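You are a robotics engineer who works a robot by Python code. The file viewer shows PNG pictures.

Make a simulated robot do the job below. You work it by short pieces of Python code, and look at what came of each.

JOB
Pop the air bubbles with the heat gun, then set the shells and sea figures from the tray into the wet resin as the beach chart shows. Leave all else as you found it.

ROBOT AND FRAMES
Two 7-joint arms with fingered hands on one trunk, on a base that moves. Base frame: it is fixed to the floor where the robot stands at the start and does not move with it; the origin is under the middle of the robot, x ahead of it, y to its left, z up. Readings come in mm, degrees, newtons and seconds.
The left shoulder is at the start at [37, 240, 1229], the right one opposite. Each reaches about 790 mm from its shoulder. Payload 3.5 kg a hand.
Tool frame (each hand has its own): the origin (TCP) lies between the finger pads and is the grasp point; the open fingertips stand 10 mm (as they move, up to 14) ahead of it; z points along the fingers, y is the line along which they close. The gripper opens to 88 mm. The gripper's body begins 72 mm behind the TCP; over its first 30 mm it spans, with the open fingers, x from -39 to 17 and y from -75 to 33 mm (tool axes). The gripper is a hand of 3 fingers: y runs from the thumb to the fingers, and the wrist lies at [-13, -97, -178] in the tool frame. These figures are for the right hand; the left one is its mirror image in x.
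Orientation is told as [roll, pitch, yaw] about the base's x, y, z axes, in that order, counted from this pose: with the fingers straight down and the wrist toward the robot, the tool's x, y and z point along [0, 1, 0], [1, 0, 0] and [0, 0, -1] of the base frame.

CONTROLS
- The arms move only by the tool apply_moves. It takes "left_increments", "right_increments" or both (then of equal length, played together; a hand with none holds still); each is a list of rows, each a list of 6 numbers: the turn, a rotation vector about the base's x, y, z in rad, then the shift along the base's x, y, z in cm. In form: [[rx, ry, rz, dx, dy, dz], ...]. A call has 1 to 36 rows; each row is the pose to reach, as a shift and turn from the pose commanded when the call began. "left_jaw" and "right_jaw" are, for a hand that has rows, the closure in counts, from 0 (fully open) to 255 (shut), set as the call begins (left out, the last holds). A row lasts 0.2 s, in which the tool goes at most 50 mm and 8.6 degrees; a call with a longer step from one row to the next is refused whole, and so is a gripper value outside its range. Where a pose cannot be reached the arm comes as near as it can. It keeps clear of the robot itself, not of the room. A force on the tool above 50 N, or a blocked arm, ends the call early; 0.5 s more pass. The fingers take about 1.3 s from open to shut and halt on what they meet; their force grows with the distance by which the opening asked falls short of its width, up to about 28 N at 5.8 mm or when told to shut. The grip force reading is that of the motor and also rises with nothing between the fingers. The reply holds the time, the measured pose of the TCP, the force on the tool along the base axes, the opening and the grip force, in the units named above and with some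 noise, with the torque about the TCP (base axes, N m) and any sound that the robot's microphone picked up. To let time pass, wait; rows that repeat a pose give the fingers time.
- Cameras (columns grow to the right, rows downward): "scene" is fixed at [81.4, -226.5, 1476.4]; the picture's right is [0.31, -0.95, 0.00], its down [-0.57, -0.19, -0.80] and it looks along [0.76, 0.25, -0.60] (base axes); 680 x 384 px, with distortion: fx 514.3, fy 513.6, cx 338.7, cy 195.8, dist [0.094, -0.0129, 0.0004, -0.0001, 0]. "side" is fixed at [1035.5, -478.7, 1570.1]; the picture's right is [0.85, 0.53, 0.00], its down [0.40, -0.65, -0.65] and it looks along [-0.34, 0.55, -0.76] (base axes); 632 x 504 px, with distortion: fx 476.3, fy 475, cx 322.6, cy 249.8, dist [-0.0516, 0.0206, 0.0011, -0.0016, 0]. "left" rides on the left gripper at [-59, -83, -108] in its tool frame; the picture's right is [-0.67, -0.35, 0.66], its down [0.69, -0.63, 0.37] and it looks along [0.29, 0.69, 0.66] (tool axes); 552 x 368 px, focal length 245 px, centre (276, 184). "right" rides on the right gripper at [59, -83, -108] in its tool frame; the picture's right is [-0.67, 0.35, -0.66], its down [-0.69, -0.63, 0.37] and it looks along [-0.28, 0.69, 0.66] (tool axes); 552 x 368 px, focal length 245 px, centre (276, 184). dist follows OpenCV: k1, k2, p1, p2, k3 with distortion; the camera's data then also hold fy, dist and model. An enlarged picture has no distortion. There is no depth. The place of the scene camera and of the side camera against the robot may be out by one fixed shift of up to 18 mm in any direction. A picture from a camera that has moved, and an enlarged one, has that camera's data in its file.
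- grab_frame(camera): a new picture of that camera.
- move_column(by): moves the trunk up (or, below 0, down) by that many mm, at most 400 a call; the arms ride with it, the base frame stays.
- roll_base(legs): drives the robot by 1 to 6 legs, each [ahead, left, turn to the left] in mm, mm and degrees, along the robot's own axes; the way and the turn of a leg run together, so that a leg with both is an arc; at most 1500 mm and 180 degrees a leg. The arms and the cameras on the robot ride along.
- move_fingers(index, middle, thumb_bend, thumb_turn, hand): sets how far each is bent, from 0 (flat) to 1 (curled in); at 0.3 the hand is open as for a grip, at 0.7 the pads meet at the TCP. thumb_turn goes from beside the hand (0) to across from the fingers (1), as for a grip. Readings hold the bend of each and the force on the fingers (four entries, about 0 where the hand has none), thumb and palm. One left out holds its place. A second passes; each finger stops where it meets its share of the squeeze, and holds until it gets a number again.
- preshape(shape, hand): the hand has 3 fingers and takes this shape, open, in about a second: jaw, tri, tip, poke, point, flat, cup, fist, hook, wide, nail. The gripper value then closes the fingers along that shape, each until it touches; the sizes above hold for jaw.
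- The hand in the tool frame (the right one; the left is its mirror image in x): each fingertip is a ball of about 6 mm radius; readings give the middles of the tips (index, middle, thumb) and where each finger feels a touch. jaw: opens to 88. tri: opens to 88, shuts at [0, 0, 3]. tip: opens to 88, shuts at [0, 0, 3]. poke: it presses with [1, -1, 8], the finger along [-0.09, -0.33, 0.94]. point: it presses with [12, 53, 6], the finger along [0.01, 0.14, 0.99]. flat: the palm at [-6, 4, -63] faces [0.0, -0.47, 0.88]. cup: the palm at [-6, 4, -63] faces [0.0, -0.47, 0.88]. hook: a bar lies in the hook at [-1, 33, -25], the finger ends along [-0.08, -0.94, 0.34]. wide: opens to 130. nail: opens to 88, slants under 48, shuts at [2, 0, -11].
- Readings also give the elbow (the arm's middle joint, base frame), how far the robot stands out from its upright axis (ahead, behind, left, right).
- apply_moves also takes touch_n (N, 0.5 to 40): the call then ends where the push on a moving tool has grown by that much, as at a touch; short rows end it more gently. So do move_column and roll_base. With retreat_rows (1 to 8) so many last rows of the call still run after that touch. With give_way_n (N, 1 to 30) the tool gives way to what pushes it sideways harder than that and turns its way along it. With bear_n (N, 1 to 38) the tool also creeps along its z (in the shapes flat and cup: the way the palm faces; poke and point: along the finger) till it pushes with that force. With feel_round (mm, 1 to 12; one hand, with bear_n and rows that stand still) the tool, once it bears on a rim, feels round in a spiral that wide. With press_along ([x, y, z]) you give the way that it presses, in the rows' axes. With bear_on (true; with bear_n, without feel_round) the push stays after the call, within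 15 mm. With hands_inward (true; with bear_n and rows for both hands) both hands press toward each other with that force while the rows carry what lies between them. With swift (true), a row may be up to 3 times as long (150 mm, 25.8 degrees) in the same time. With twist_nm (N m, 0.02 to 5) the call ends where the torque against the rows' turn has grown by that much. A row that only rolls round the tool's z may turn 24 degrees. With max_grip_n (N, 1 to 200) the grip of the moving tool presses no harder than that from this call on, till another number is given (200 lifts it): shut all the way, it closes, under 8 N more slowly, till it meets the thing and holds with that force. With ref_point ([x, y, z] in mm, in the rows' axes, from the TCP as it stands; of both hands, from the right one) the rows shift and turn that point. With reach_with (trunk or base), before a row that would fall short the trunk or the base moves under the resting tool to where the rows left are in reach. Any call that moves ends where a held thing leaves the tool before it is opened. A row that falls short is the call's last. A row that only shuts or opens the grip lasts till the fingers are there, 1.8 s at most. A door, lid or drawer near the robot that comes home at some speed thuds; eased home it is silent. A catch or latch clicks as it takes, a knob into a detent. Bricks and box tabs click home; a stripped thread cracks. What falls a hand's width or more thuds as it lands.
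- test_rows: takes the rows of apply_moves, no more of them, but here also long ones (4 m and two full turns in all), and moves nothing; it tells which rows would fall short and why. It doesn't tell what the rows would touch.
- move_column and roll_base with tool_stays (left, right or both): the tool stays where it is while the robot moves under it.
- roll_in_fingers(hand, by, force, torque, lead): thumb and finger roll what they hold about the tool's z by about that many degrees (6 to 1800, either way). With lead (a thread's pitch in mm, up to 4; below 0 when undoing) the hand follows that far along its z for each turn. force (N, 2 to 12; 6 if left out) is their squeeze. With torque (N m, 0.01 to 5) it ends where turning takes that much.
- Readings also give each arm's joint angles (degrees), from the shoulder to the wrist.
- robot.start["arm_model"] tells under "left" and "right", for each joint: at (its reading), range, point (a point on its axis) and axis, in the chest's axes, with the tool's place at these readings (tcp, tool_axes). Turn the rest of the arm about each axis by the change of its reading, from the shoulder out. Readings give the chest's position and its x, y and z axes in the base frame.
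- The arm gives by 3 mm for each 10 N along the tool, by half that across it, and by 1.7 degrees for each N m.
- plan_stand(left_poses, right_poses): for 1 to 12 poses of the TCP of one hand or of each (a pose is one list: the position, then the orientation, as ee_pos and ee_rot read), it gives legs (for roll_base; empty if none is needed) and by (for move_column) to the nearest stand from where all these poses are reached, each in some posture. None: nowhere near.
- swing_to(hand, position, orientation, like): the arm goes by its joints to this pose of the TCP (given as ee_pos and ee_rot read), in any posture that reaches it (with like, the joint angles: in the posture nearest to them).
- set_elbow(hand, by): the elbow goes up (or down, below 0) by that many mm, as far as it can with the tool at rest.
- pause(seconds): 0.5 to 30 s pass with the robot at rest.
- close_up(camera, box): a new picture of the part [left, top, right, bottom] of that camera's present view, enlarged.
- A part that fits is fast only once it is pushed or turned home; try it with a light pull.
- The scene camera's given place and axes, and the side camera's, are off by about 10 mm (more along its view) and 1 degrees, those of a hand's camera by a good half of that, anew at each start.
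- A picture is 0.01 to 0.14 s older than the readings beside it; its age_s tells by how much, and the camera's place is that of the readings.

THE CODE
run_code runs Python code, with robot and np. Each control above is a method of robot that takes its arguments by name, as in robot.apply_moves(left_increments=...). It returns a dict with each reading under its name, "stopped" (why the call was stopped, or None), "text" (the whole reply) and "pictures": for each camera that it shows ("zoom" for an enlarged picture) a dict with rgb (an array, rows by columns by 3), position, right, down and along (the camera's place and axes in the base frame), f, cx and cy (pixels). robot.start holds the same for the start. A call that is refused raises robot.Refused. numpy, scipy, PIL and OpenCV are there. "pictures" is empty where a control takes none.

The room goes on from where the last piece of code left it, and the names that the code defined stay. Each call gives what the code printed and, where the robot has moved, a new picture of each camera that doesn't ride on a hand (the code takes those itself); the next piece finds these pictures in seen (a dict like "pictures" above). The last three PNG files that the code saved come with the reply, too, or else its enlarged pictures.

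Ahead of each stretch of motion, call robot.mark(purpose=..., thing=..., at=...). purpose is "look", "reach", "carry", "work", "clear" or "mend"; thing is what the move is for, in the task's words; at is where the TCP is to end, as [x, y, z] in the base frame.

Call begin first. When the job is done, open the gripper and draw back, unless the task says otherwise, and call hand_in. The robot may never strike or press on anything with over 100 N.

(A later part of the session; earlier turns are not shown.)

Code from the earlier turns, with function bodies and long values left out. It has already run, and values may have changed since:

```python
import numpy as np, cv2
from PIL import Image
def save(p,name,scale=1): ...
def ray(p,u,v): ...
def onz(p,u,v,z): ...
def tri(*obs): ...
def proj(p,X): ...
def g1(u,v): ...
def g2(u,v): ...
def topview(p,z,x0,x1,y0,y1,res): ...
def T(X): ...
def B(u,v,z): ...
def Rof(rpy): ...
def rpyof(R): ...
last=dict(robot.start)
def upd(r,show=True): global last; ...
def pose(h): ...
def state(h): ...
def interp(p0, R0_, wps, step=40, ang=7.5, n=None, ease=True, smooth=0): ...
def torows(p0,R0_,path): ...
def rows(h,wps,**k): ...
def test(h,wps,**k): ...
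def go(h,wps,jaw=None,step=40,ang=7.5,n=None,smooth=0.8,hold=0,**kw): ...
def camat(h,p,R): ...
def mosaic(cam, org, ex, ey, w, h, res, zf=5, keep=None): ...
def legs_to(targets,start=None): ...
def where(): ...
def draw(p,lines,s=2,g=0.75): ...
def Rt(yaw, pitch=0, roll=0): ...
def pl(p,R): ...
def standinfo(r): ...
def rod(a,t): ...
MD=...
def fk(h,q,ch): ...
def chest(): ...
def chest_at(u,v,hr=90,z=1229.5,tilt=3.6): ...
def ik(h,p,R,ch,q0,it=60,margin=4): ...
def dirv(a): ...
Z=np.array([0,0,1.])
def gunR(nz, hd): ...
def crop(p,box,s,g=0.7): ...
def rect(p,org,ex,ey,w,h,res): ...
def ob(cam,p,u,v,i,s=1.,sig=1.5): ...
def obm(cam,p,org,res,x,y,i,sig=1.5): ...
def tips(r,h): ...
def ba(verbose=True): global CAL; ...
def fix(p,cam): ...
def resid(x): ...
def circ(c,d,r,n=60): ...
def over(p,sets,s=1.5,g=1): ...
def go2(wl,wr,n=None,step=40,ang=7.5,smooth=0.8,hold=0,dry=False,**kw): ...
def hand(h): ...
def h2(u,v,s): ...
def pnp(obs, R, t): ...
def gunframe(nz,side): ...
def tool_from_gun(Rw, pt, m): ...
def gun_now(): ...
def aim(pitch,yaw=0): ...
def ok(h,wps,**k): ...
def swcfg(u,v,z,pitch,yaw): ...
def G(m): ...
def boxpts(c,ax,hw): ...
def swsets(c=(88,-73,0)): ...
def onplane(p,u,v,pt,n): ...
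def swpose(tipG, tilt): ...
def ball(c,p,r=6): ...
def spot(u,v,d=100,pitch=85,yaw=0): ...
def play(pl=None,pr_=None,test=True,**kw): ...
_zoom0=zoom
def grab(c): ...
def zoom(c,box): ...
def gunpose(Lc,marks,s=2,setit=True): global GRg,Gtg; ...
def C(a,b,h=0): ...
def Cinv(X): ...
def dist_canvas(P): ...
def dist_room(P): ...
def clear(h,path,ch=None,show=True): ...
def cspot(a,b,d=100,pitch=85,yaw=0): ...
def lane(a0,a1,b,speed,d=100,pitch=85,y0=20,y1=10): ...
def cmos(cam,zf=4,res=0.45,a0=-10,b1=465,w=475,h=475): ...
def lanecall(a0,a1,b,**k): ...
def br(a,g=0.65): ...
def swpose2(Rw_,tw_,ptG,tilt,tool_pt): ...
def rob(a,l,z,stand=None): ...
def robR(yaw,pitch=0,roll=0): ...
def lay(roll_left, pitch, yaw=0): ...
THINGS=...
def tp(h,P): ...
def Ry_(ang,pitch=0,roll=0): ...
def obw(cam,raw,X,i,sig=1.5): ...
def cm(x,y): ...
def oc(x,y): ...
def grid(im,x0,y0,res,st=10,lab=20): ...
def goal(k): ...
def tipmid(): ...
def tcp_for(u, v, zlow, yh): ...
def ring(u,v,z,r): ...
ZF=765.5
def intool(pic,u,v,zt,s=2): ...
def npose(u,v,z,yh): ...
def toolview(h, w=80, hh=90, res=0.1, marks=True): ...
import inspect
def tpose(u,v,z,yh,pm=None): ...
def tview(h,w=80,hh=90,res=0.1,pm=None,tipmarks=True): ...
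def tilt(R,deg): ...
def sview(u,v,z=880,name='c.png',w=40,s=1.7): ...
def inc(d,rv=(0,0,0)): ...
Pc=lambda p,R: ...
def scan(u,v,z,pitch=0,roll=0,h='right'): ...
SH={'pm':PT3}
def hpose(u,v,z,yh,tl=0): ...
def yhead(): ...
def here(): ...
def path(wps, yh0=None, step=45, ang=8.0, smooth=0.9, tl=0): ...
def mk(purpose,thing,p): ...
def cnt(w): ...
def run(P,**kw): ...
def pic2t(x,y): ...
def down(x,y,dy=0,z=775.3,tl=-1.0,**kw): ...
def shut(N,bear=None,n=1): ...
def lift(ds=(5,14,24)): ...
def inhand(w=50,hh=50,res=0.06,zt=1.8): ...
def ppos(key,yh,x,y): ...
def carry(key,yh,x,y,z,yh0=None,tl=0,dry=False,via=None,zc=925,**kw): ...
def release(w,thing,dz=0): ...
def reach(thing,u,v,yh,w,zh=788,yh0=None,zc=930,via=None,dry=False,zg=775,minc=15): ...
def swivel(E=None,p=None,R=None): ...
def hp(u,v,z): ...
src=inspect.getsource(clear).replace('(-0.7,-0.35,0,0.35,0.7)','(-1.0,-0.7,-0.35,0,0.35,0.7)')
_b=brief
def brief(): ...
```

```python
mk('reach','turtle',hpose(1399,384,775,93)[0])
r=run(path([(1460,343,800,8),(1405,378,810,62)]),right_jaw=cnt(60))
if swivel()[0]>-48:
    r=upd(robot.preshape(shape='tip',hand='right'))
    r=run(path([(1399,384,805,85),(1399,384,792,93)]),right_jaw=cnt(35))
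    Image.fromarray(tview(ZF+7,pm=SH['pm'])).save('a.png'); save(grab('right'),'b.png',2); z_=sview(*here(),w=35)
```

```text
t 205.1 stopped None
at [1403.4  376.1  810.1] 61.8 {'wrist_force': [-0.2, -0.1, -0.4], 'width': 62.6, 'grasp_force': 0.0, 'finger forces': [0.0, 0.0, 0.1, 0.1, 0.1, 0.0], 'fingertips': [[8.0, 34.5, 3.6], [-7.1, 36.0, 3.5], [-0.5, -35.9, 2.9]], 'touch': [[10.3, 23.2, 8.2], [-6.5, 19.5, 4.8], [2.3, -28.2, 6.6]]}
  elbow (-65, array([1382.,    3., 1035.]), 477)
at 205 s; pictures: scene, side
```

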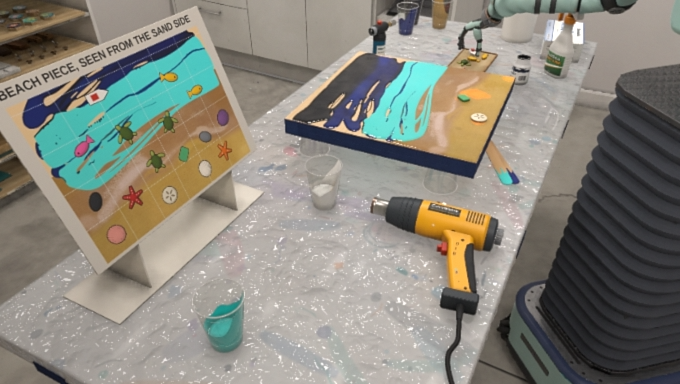

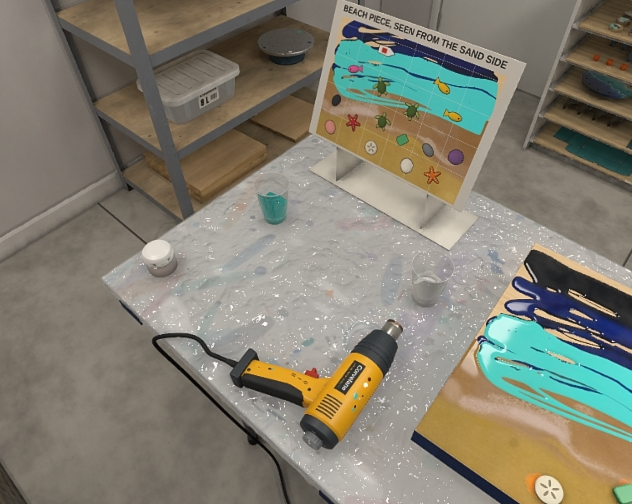

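```python
def armclear():
    p,R=pose('right'); W=p+R@np.array([-13,-97,-178]); dd=dist_room(np.linspace(np.array(last['right_elbow']),W,20)); return {k:round(v.min()-46) for k,v in dd.items() if v.min()<110}
print(armclear())
r=upd(robot.set_elbow(hand='right',by=-70)); brief(); print(armclear())
if swivel()[0]>-35:
    r=upd(robot.preshape(shape='tip',hand='right'))
    r=run(path([(1399,384,805,85),(1399,384,792,93)]),right_jaw=cnt(35)); print(armclear())
    Image.fromarray(tview(ZF+7,pm=SH['pm'])).save('a.png'); save(grab('right'),'b.png',2); z_=sview(*here(),w=35)
```

```text
{'sprayh1': 17, 'sprayh2': 33, 'sprayh3': 54}
t 206.2 stopped None
at [1402.9  375.9  809.6] 61.8 {'wrist_force': [0.3, 0.4, -0.3], 'width': 62.6, 'grasp_force': 0.1, 'finger forces': [0.0, 0.1, 0.1, 0.0, 0.0, 0.0], 'fingertips': [[8.0, 34.5, 3.6], [-7.1, 36.0, 3.5], [-0.5, -35.9, 2.9]], 'touch': [[10.3, 23.2, 8.2], [-6.5, 19.5, 4.8], [2.3, -28.2, 6.6]]}
  elbow (-32, array([1303.,    7.,  972.]), 477)
{'sprayh1': 59}
t 207.1 stopped None
t 208.7 stopped None
at [1401.3  384.7  792.8] 92.9 {'wrist_force': [0.1, -0.3, -0.1], 'width': 32.6, 'grasp_force': 0.0, 'finger forces': [0.0, 0.0, 0.0, 0.0, 0.0, 0.0], 'fingertips': [[0.6, 23.5, 4.1], [-7.3, -4.1, -39.2], [-0.1, -24.2, 3.0]], 'touch': [[10.3, 23.2, 8.2], [-6.5, 19.5, 4.8], [2.3, -28.2, 6.6]]}
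  elbow (-46, array([1343.,   12., 1003.]), 512)
{'sprayh1': 18, 'sprayh2': 28, 'sprayh3': 42}
at 209 s; pictures: scene, side, a.png, b.png, c.png
```

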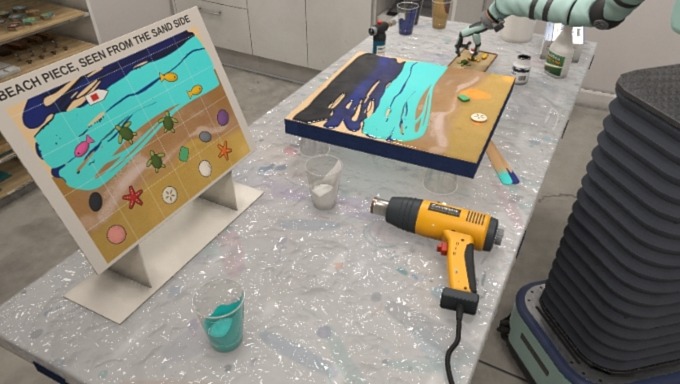

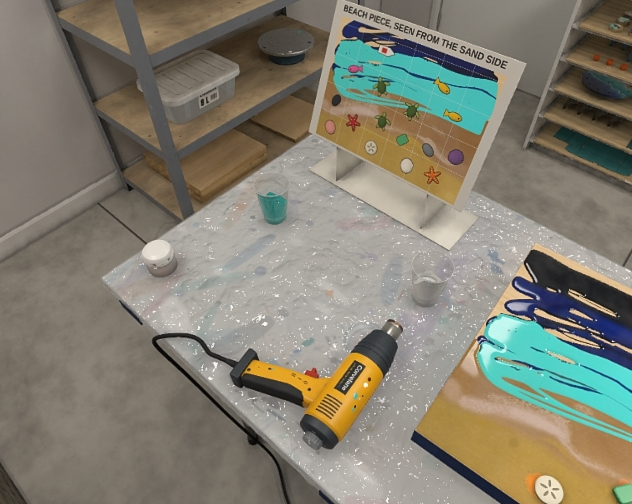

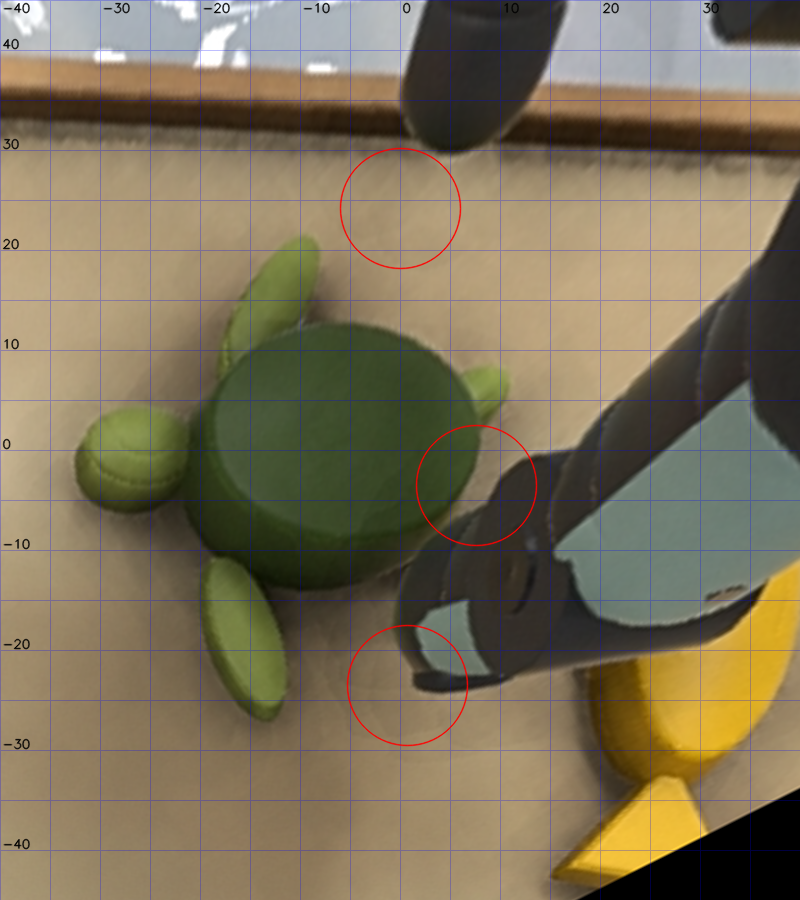

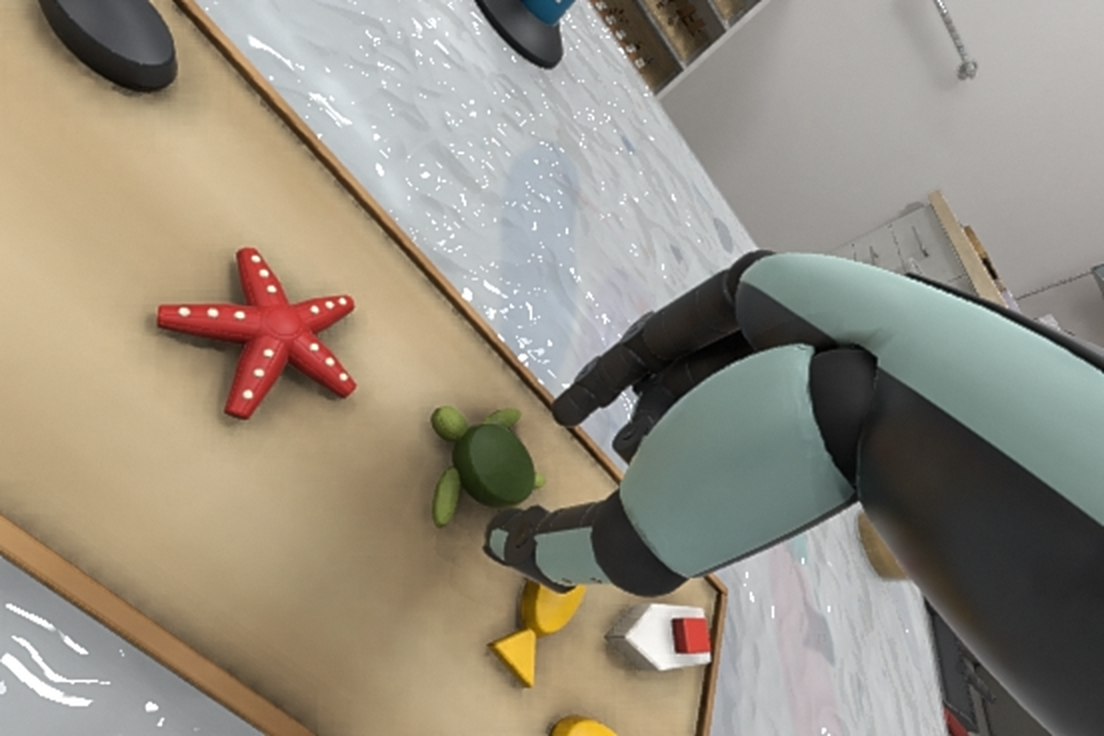

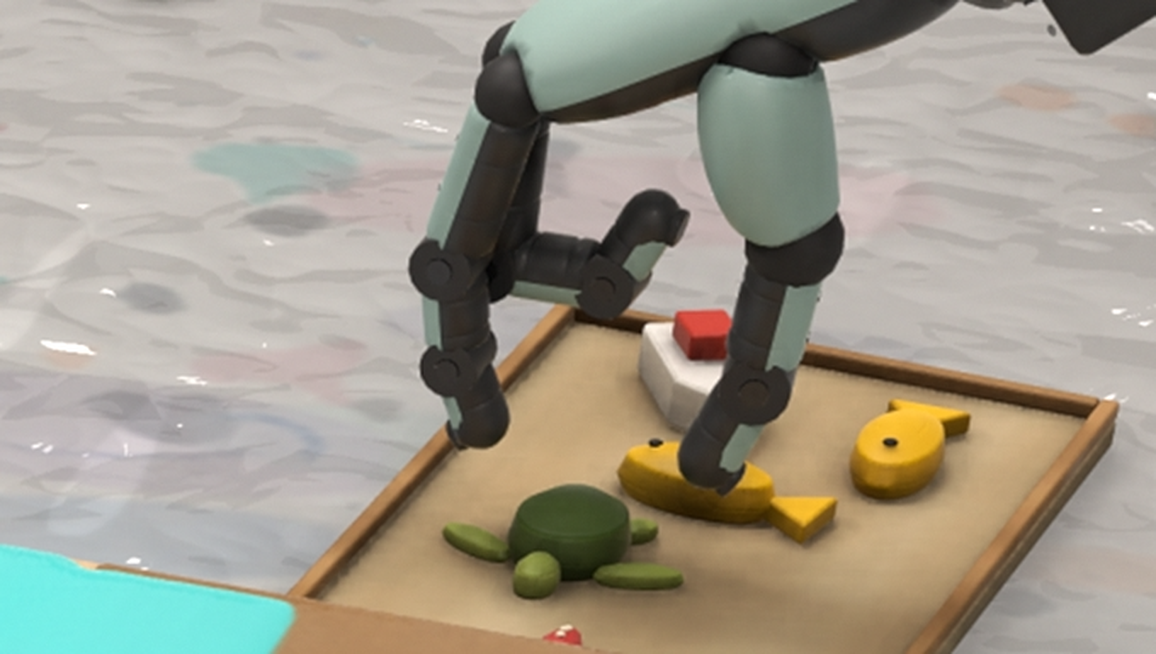

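```python
p_before=here().copy()
r=upd(robot.set_elbow(hand='right',by=-40)); print(swivel(),armclear(),here()-p_before)
Image.fromarray(tview(ZF+7,pm=SH['pm'])).save('a.png')
```

```text
t 209.8 stopped None
(-5, array([1253.,   54.,  963.]), 511) {} [-1.8 -0.5 -0.6]
at 210 s; pictures: scene, side, a.png
```

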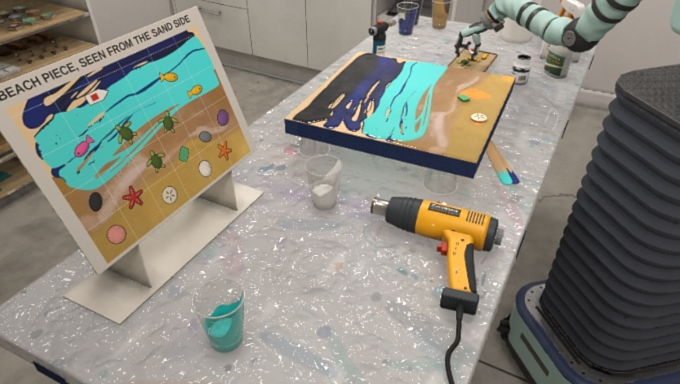

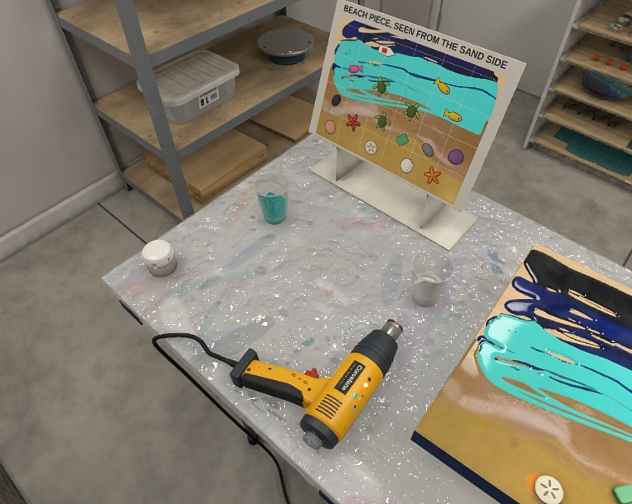

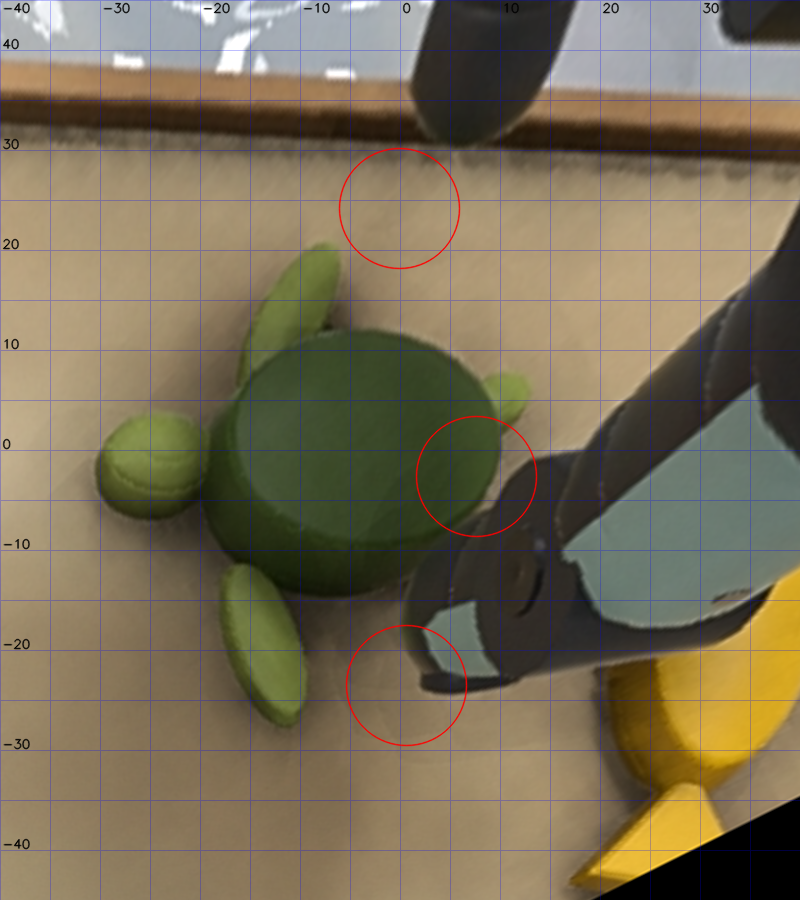

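```python
r=down(-1.0,0,-2,z=776.2,tl=0,right_jaw=cnt(30))
Image.fromarray(tview(ZF+7,pm=SH['pm'])).save('a.png'); z_=sview(*here(),w=25)
```

```text
t 210.7 stopped None
at [1400.1  384.8  777.4] 91.2 {'wrist_force': [-0.1, -0.6, 0.4], 'width': 29.0, 'grasp_force': 0.1, 'finger forces': [0.0, 0.1, 0.0, 0.0, 0.1, 0.0], 'fingertips': [[-0.3, 20.5, 4.3], [-7.0, -3.2, -39.0], [0.4, -22.3, 3.2]], 'touch': [[10.3, 23.2, 8.2], [-6.5, 19.5, 4.8], [2.3, -28.2, 6.6]]}
  elbow (-5, array([1252.,   53.,  959.]), 517)
at 211 s; pictures: scene, side, a.png, c.png
```

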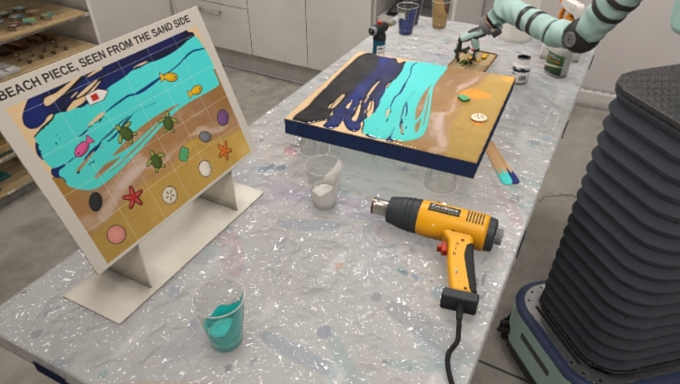

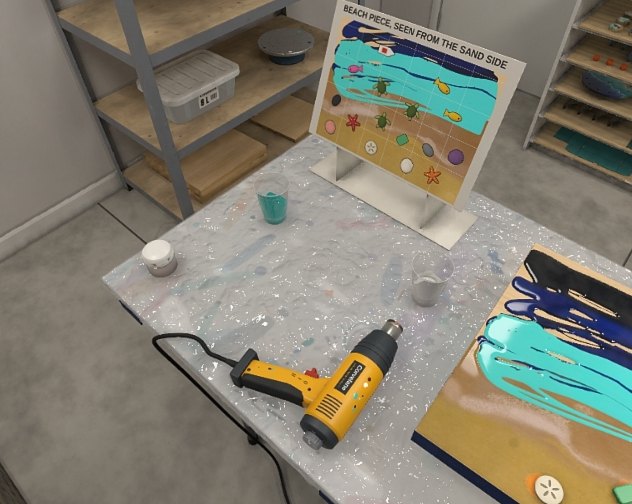

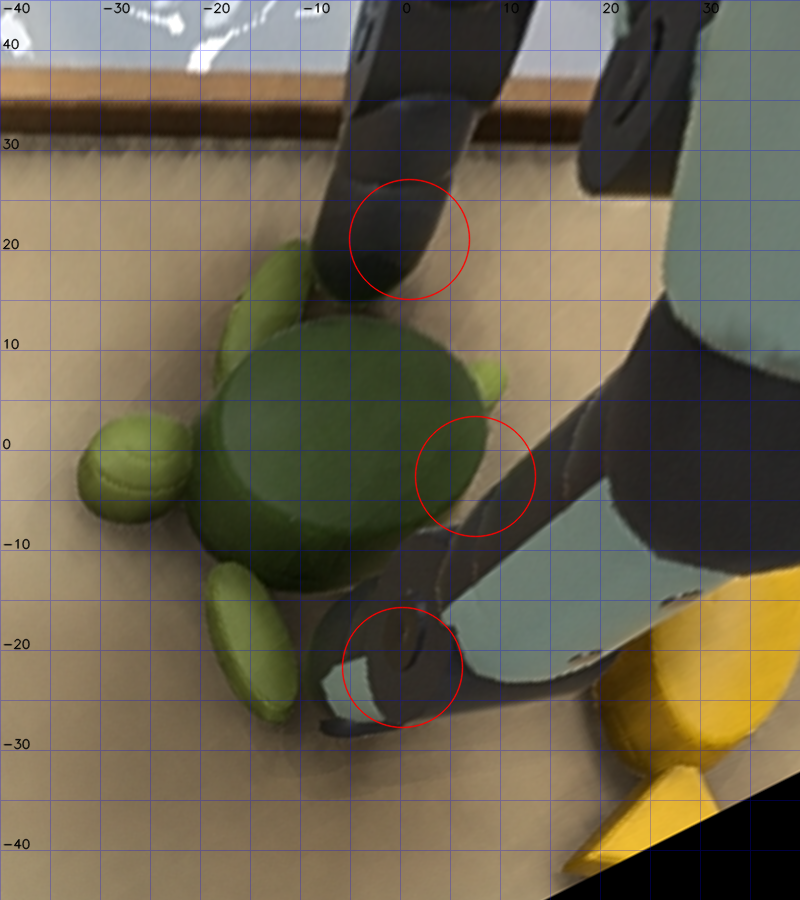

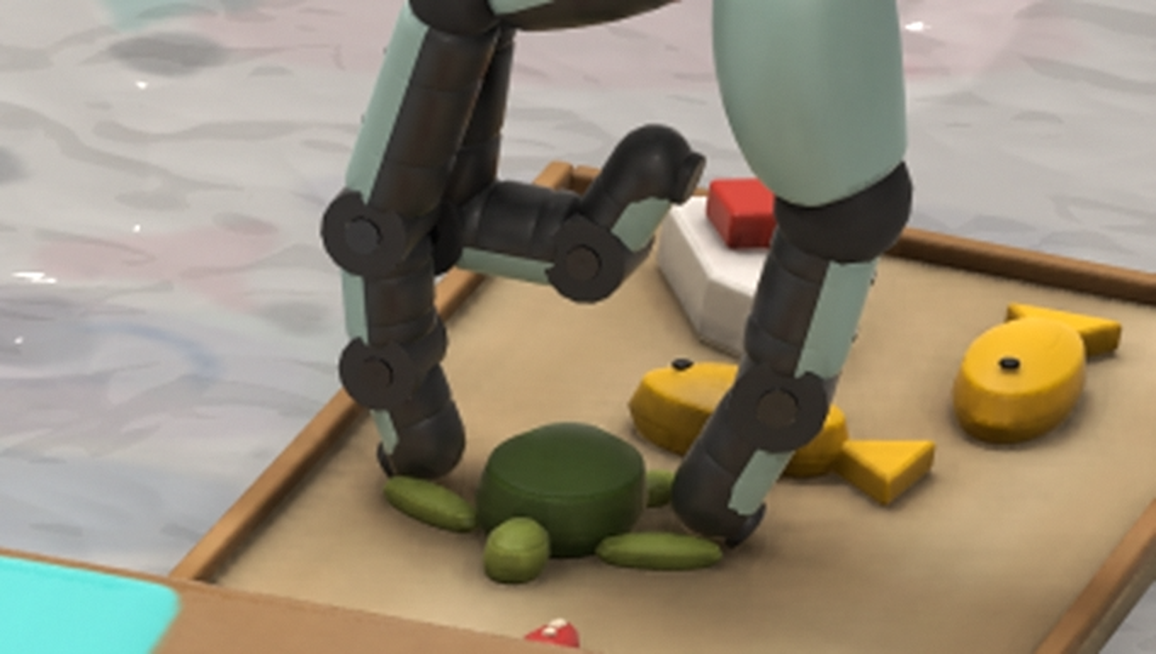

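```python
zr=_zoom0('right',[215,175,335,285]); p,R=pose('right'); print(np.round(R.T@(np.array(zr['position'])-p),1),np.round(R.T@(np.array(fix(zr,'right')['position'])-p),1))
r=shut(1.5)
i0=inhand(70,64,0.08,zt=3.5)
g=goal('T1'); mk('carry','turtle',hpose(g[0],g[1],884,35)[0])
r=lift((4,12,22))
i1=inhand(70,64,0.08,zt=3.5)
def pair(a,b,w=70,hh=64,res=0.08,name='a.png'): Image.fromarray(np.hstack([grid(x,-w/2,hh/2,res,st=5,lab=10) for x in (a,b)])).save(name)
pair(i0,i1); z_=sview(*here(),w=25)
zr=_zoom0('right',[215,175,335,285]); p,R=pose('right'); print(np.round(R.T@(np.array(zr['position'])-p),1),np.round(R.T@(np.array(fix(zr,'right')['position'])-p),1))
```

```text
[  60.3  -83.  -104.6] [ 59.2 -82.  -98. ]
t 211.8 stopped None
at [1400.1  384.7  777.4] 91.2 {'wrist_force': [0.8, 0.3, 0.5], 'width': 17.8, 'grasp_force': 1.7, 'finger forces': [1.5, 0.0, 0.0, 0.1, 1.7, 0.0], 'fingertips': [[0.2, 15.0, 4.0], [-6.6, -2.2, -41.0], [-0.3, -17.0, 3.1]], 'touch': [[1.5, 11.4, 5.2], None, [1.5, -11.9, 3.6]]}
  elbow (-5, array([1252.,   53.,  959.]), 517)
t 212.8 stopped None
at [1398.4  383.5  799.4] 91.2 {'wrist_force': [0.0, 0.5, 0.6], 'width': 17.8, 'grasp_force': 1.6, 'finger forces': [1.4, 0.0, 0.1, 0.0, 1.7, 0.0], 'fingertips': [[0.2, 15.0, 4.0], [-7.5, -2.5, -41.6], [-0.3, -17.0, 3.1]], 'touch': [[0.5, 10.2, 5.1], None, [1.0, -12.1, 3.2]]}
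  elbow (-5, array([1252.,   53.,  959.]), 505)
[  58.7  -84.5 -105.1] [ 57.6 -83.5 -98.5]
at 213 s; pictures: scene, side, a.png, c.png
```

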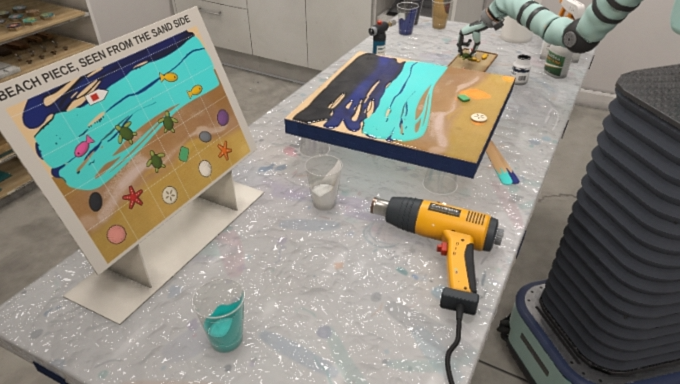

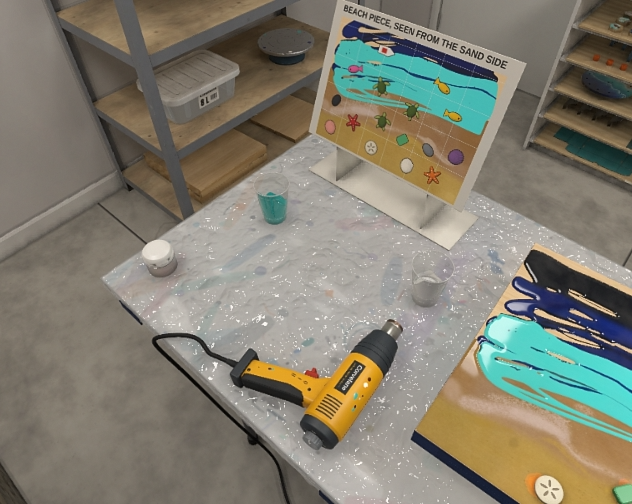

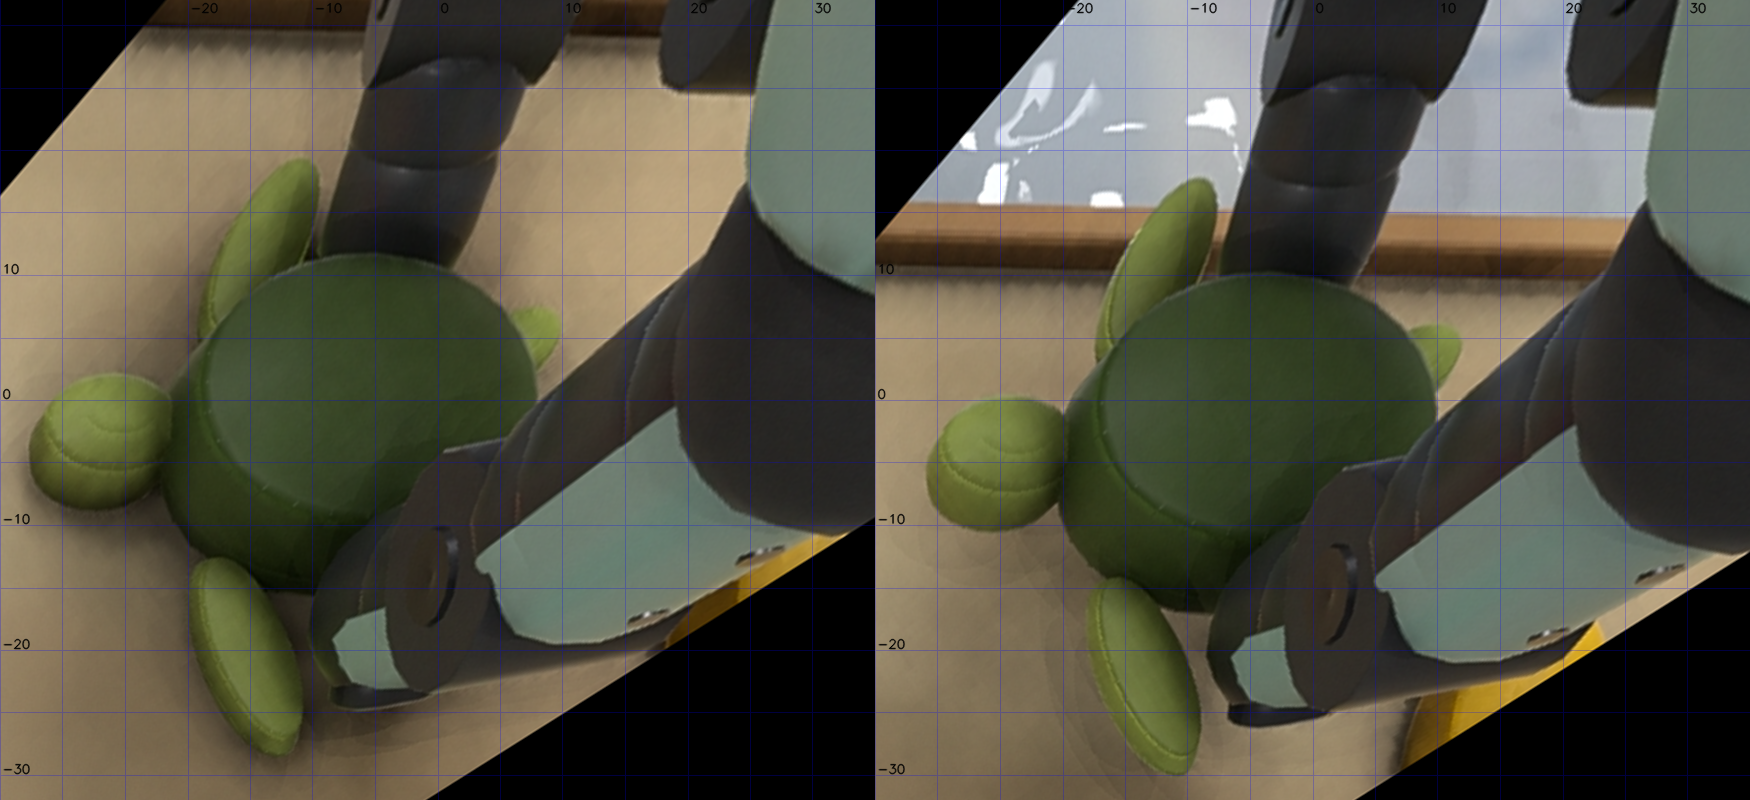

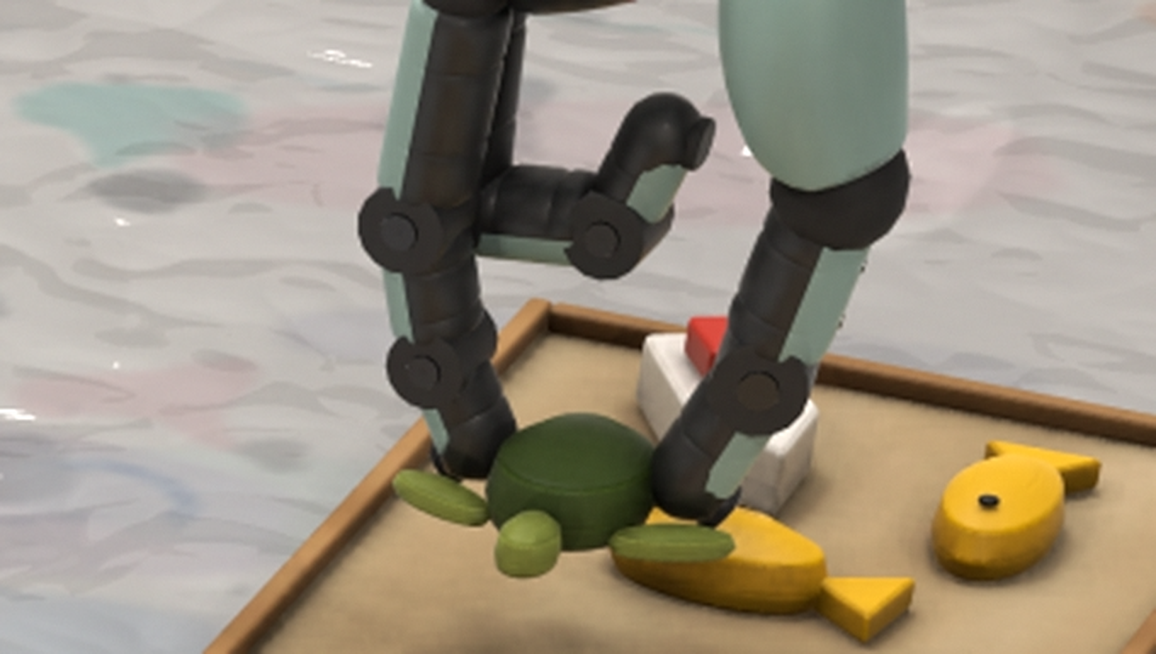

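```python
zf_=fix(zr,'right'); p,R=pose('right')
CT_R=R.T@np.array([zf_['right'],zf_['down'],zf_['along']]).T
zfull=grab('right'); CT_Rfull=R.T@np.array([zfull['right'],zfull['down'],zfull['along']]).T; CT_p=np.array([58.4,-82.8,-98.2])
def camtool():
    z=grab('right'); Rc_=np.array([z['right'],z['down'],z['along']]).T; R=Rc_@CT_Rfull.T; return np.array(z['position'])-R@CT_p,R
def tview(h,w=80,hh=90,res=0.1,pm=None,tipmarks=True):
    z=zoom('right',[180,140,370,330]); Rr0=camtool()[1]; pr=np.array(z['position'])-Rr0@CT_p
    c=pr+Rr0@(SH['pm'] if pm is None else pm); c[2]=h+(pr[2]-pose('right')[0][2])*0.5; ex=-Rr0[:,0]; ey=-Rr0[:,1]; ex=ex-Z*ex[2]; ey=ey-Z*ey[2]
    org=c-ex*w/2-ey*hh/2; im=grid(rect(z,org,ex,ey,w,hh,res),-w/2,hh/2,res,st=5,lab=10)
    if tipmarks:
        for t in last['right_fingertips']:
            if t[2]<-25: continue
            q=pr+Rr0@(np.array(t)+np.array([0.6,-0.6,0]))-org; cv2.circle(im,(int(q@ex/res),int(q@ey/res)),int(6/res),(255,0,0),1,cv2.LINE_AA)
    return im
def inhand(w=70,hh=64,res=0.08,zt=3.5):
    z=zoom('right',[205,165,345,295]); R=camtool()[1]; p=np.array(z['position'])-R@CT_p; c=p+R@(SH['pm']+np.array([0,0,zt]))
    return rect(z,c+R[:,0]*w/2+R[:,1]*hh/2,-R[:,0],-R[:,1],w,hh,res)
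i0=inhand()
r=carry('T1',35.5,-5,-0.8,883.5)
i1=inhand(); pair(i0,i1); z_=sview(*here(),w=35)
```

```text
right {'wrist': (97, 'sprayh3', 0), 'flange': (88, 'canvas', 18), 'cam': (94, 'navy', 0), 'knuckles': (56, 'canvas', 18), 'forearm(low elbow)': (16, 'sprayh1', 0), 'elbow(low)': (38, 'sprayh1', 5)}
19 every row is in reach
t 217.7 stopped None
at [827.2 342.3 882.2] 35.7 {'wrist_force': [0.2, 0.3, 0.2], 'width': 17.8, 'grasp_force': 2.0, 'finger forces': [1.2, 0.1, 0.0, 0.0, 1.1, 0.1], 'fingertips': [[0.2, 15.0, 4.0], [-7.5, -2.5, -41.6], [-0.3, -17.0, 3.1]], 'touch': [[1.0, 9.6, 5.0], None, [0.6, -10.6, 3.5]]}
  elbow (5, array([ 964.,   80., 1028.]), 541)
at 218 s; pictures: scene, side, a.png, c.png
```

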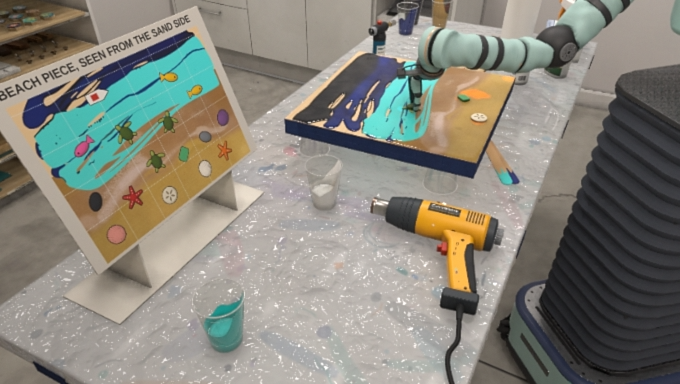

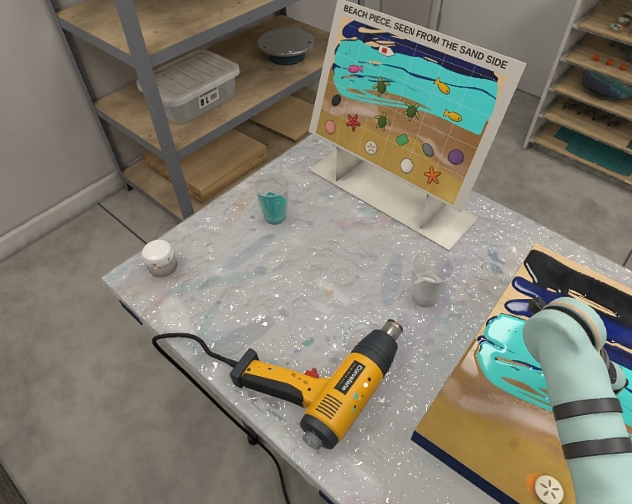

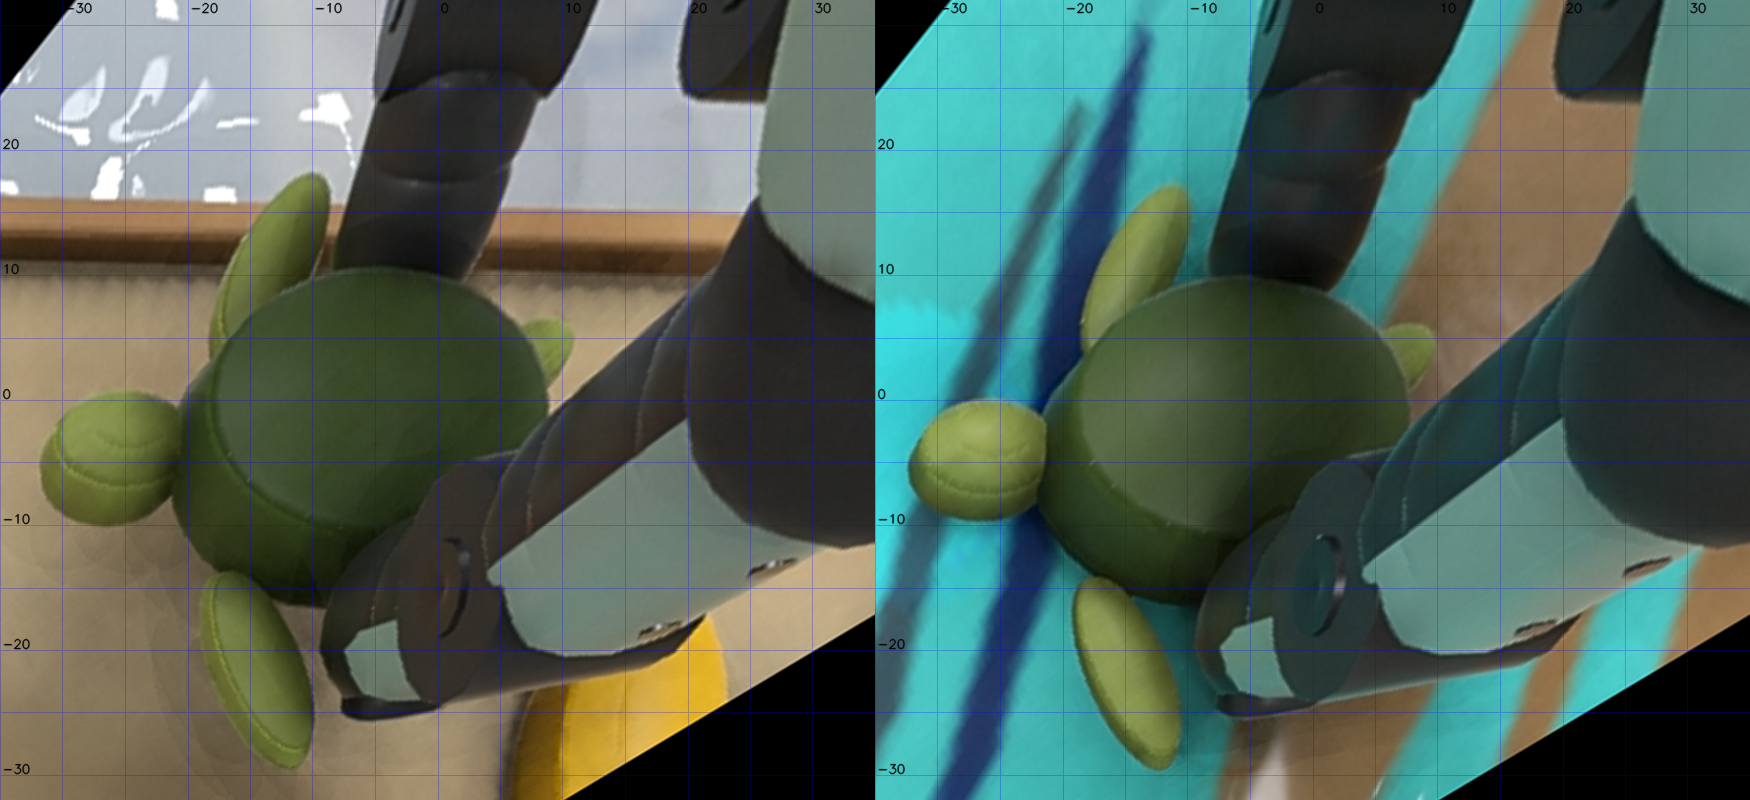

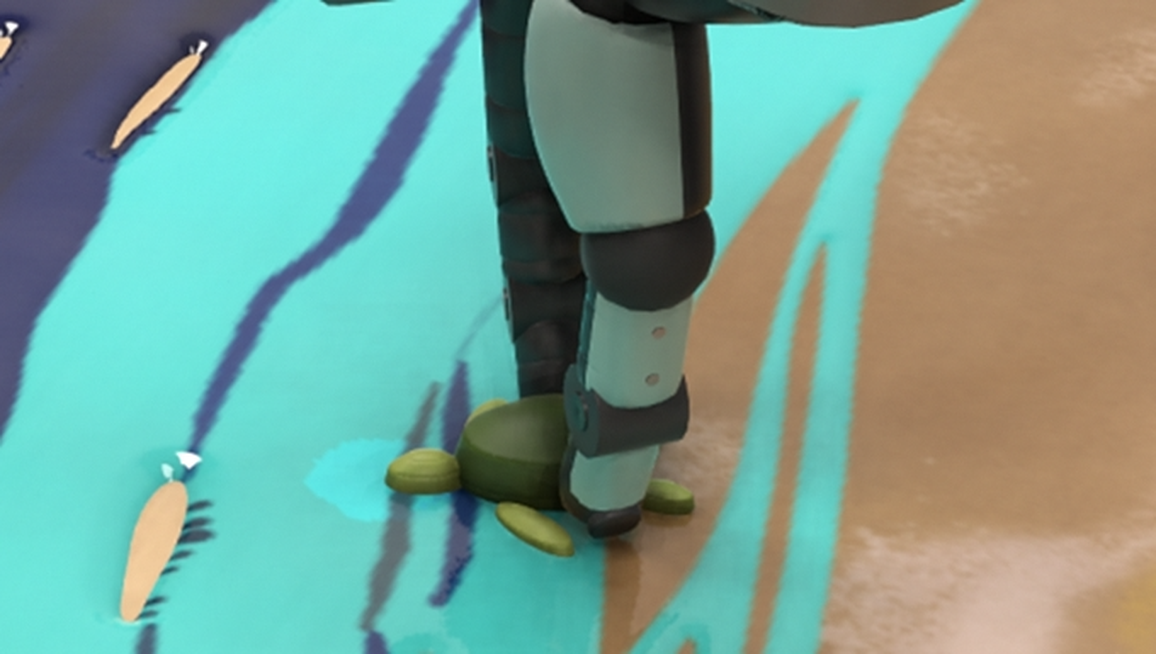

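```python
release(28,'turtle')
Image.fromarray(tview(878,pm=SH['pm'])).save('b.png')
# where is the star, from the stored map: centre (1330,369); arms at about 3+72k degrees
for yh in (3-18+72,3+18,3+18+72,3-18+144): print(yh,[ (yh+5+72*k) for k in range(0,3)])
```

```text
t 218.8 stopped None
at [827.4 341.9 881.9] 35.7 {'wrist_force': [0.0, -1.0, 0.2], 'width': 25.8, 'grasp_force': 0.1, 'finger forces': [0.1, 0.1, 0.1, 0.0, 0.0, 0.0], 'fingertips': [[0.3, 19.6, 3.6], [-7.0, -2.6, -39.9], [-0.4, -19.3, 2.5]], 'touch': [[1.0, 9.6, 5.0], None, [0.6, -10.6, 3.5]]}
  elbow (6, array([ 963.,   78., 1026.]), 541)
57 [62, 134, 206]
21 [26, 98, 170]
93 [98, 170, 242]
129 [134, 206, 278]
at 219 s; pictures: scene, side, b.png
```

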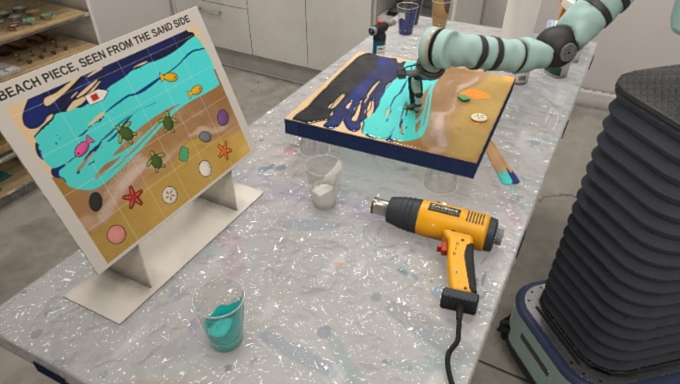

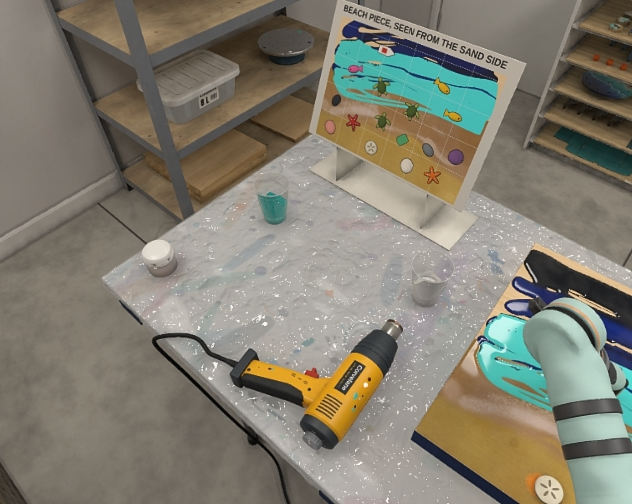

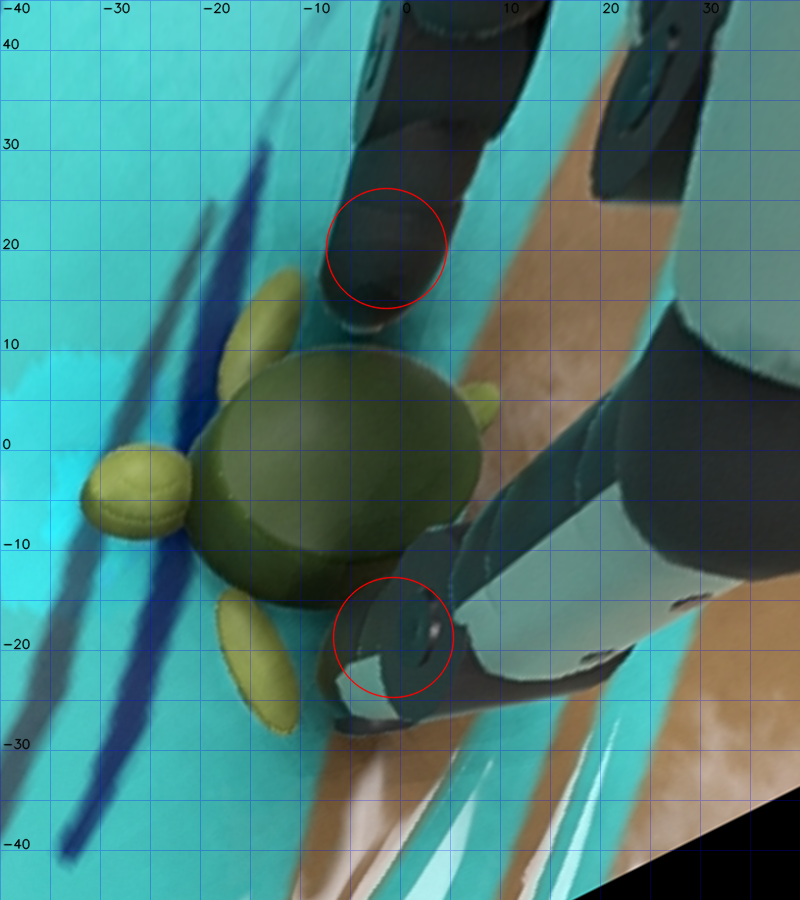

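```python
src=inspect.getsource(clear) if False else None
r=reach('red starfish',1332,366.4,57,27,zh=787,minc=10); print(armclear())
Image.fromarray(tview(ZF+5,pm=SH['pm'])).save('a.png'); save(grab('right'),'b.png',2)
```

```text
right {'wrist': (80, 'navy', 15), 'flange': (62, 'navy', 15), 'cam': (107, 'canvas', 15), 'knuckles': (59, 'table', 15), 'forearm(low elbow)': (54, 'canvas', 15), 'elbow(low)': (42, 'sprayh1', 10)}
15 every row is in reach
t 223.0 stopped None
at [1331.8  367.4  788.5] 57.1 {'wrist_force': [0.1, -0.7, -0.5], 'width': 25.2, 'grasp_force': 0.1, 'finger forces': [0.0, 0.0, 0.0, 0.0, 0.1, 0.0], 'fingertips': [[0.5, 18.2, 3.8], [-7.0, -2.6, -39.9], [0.0, -21.0, 2.8]], 'touch': [[1.0, 9.6, 5.0], None, [0.6, -10.6, 3.5]]}
  elbow (-50, array([1331.,   -5.,  988.]), 454)
{}
at 223 s; pictures: scene, side, a.png, b.png
```

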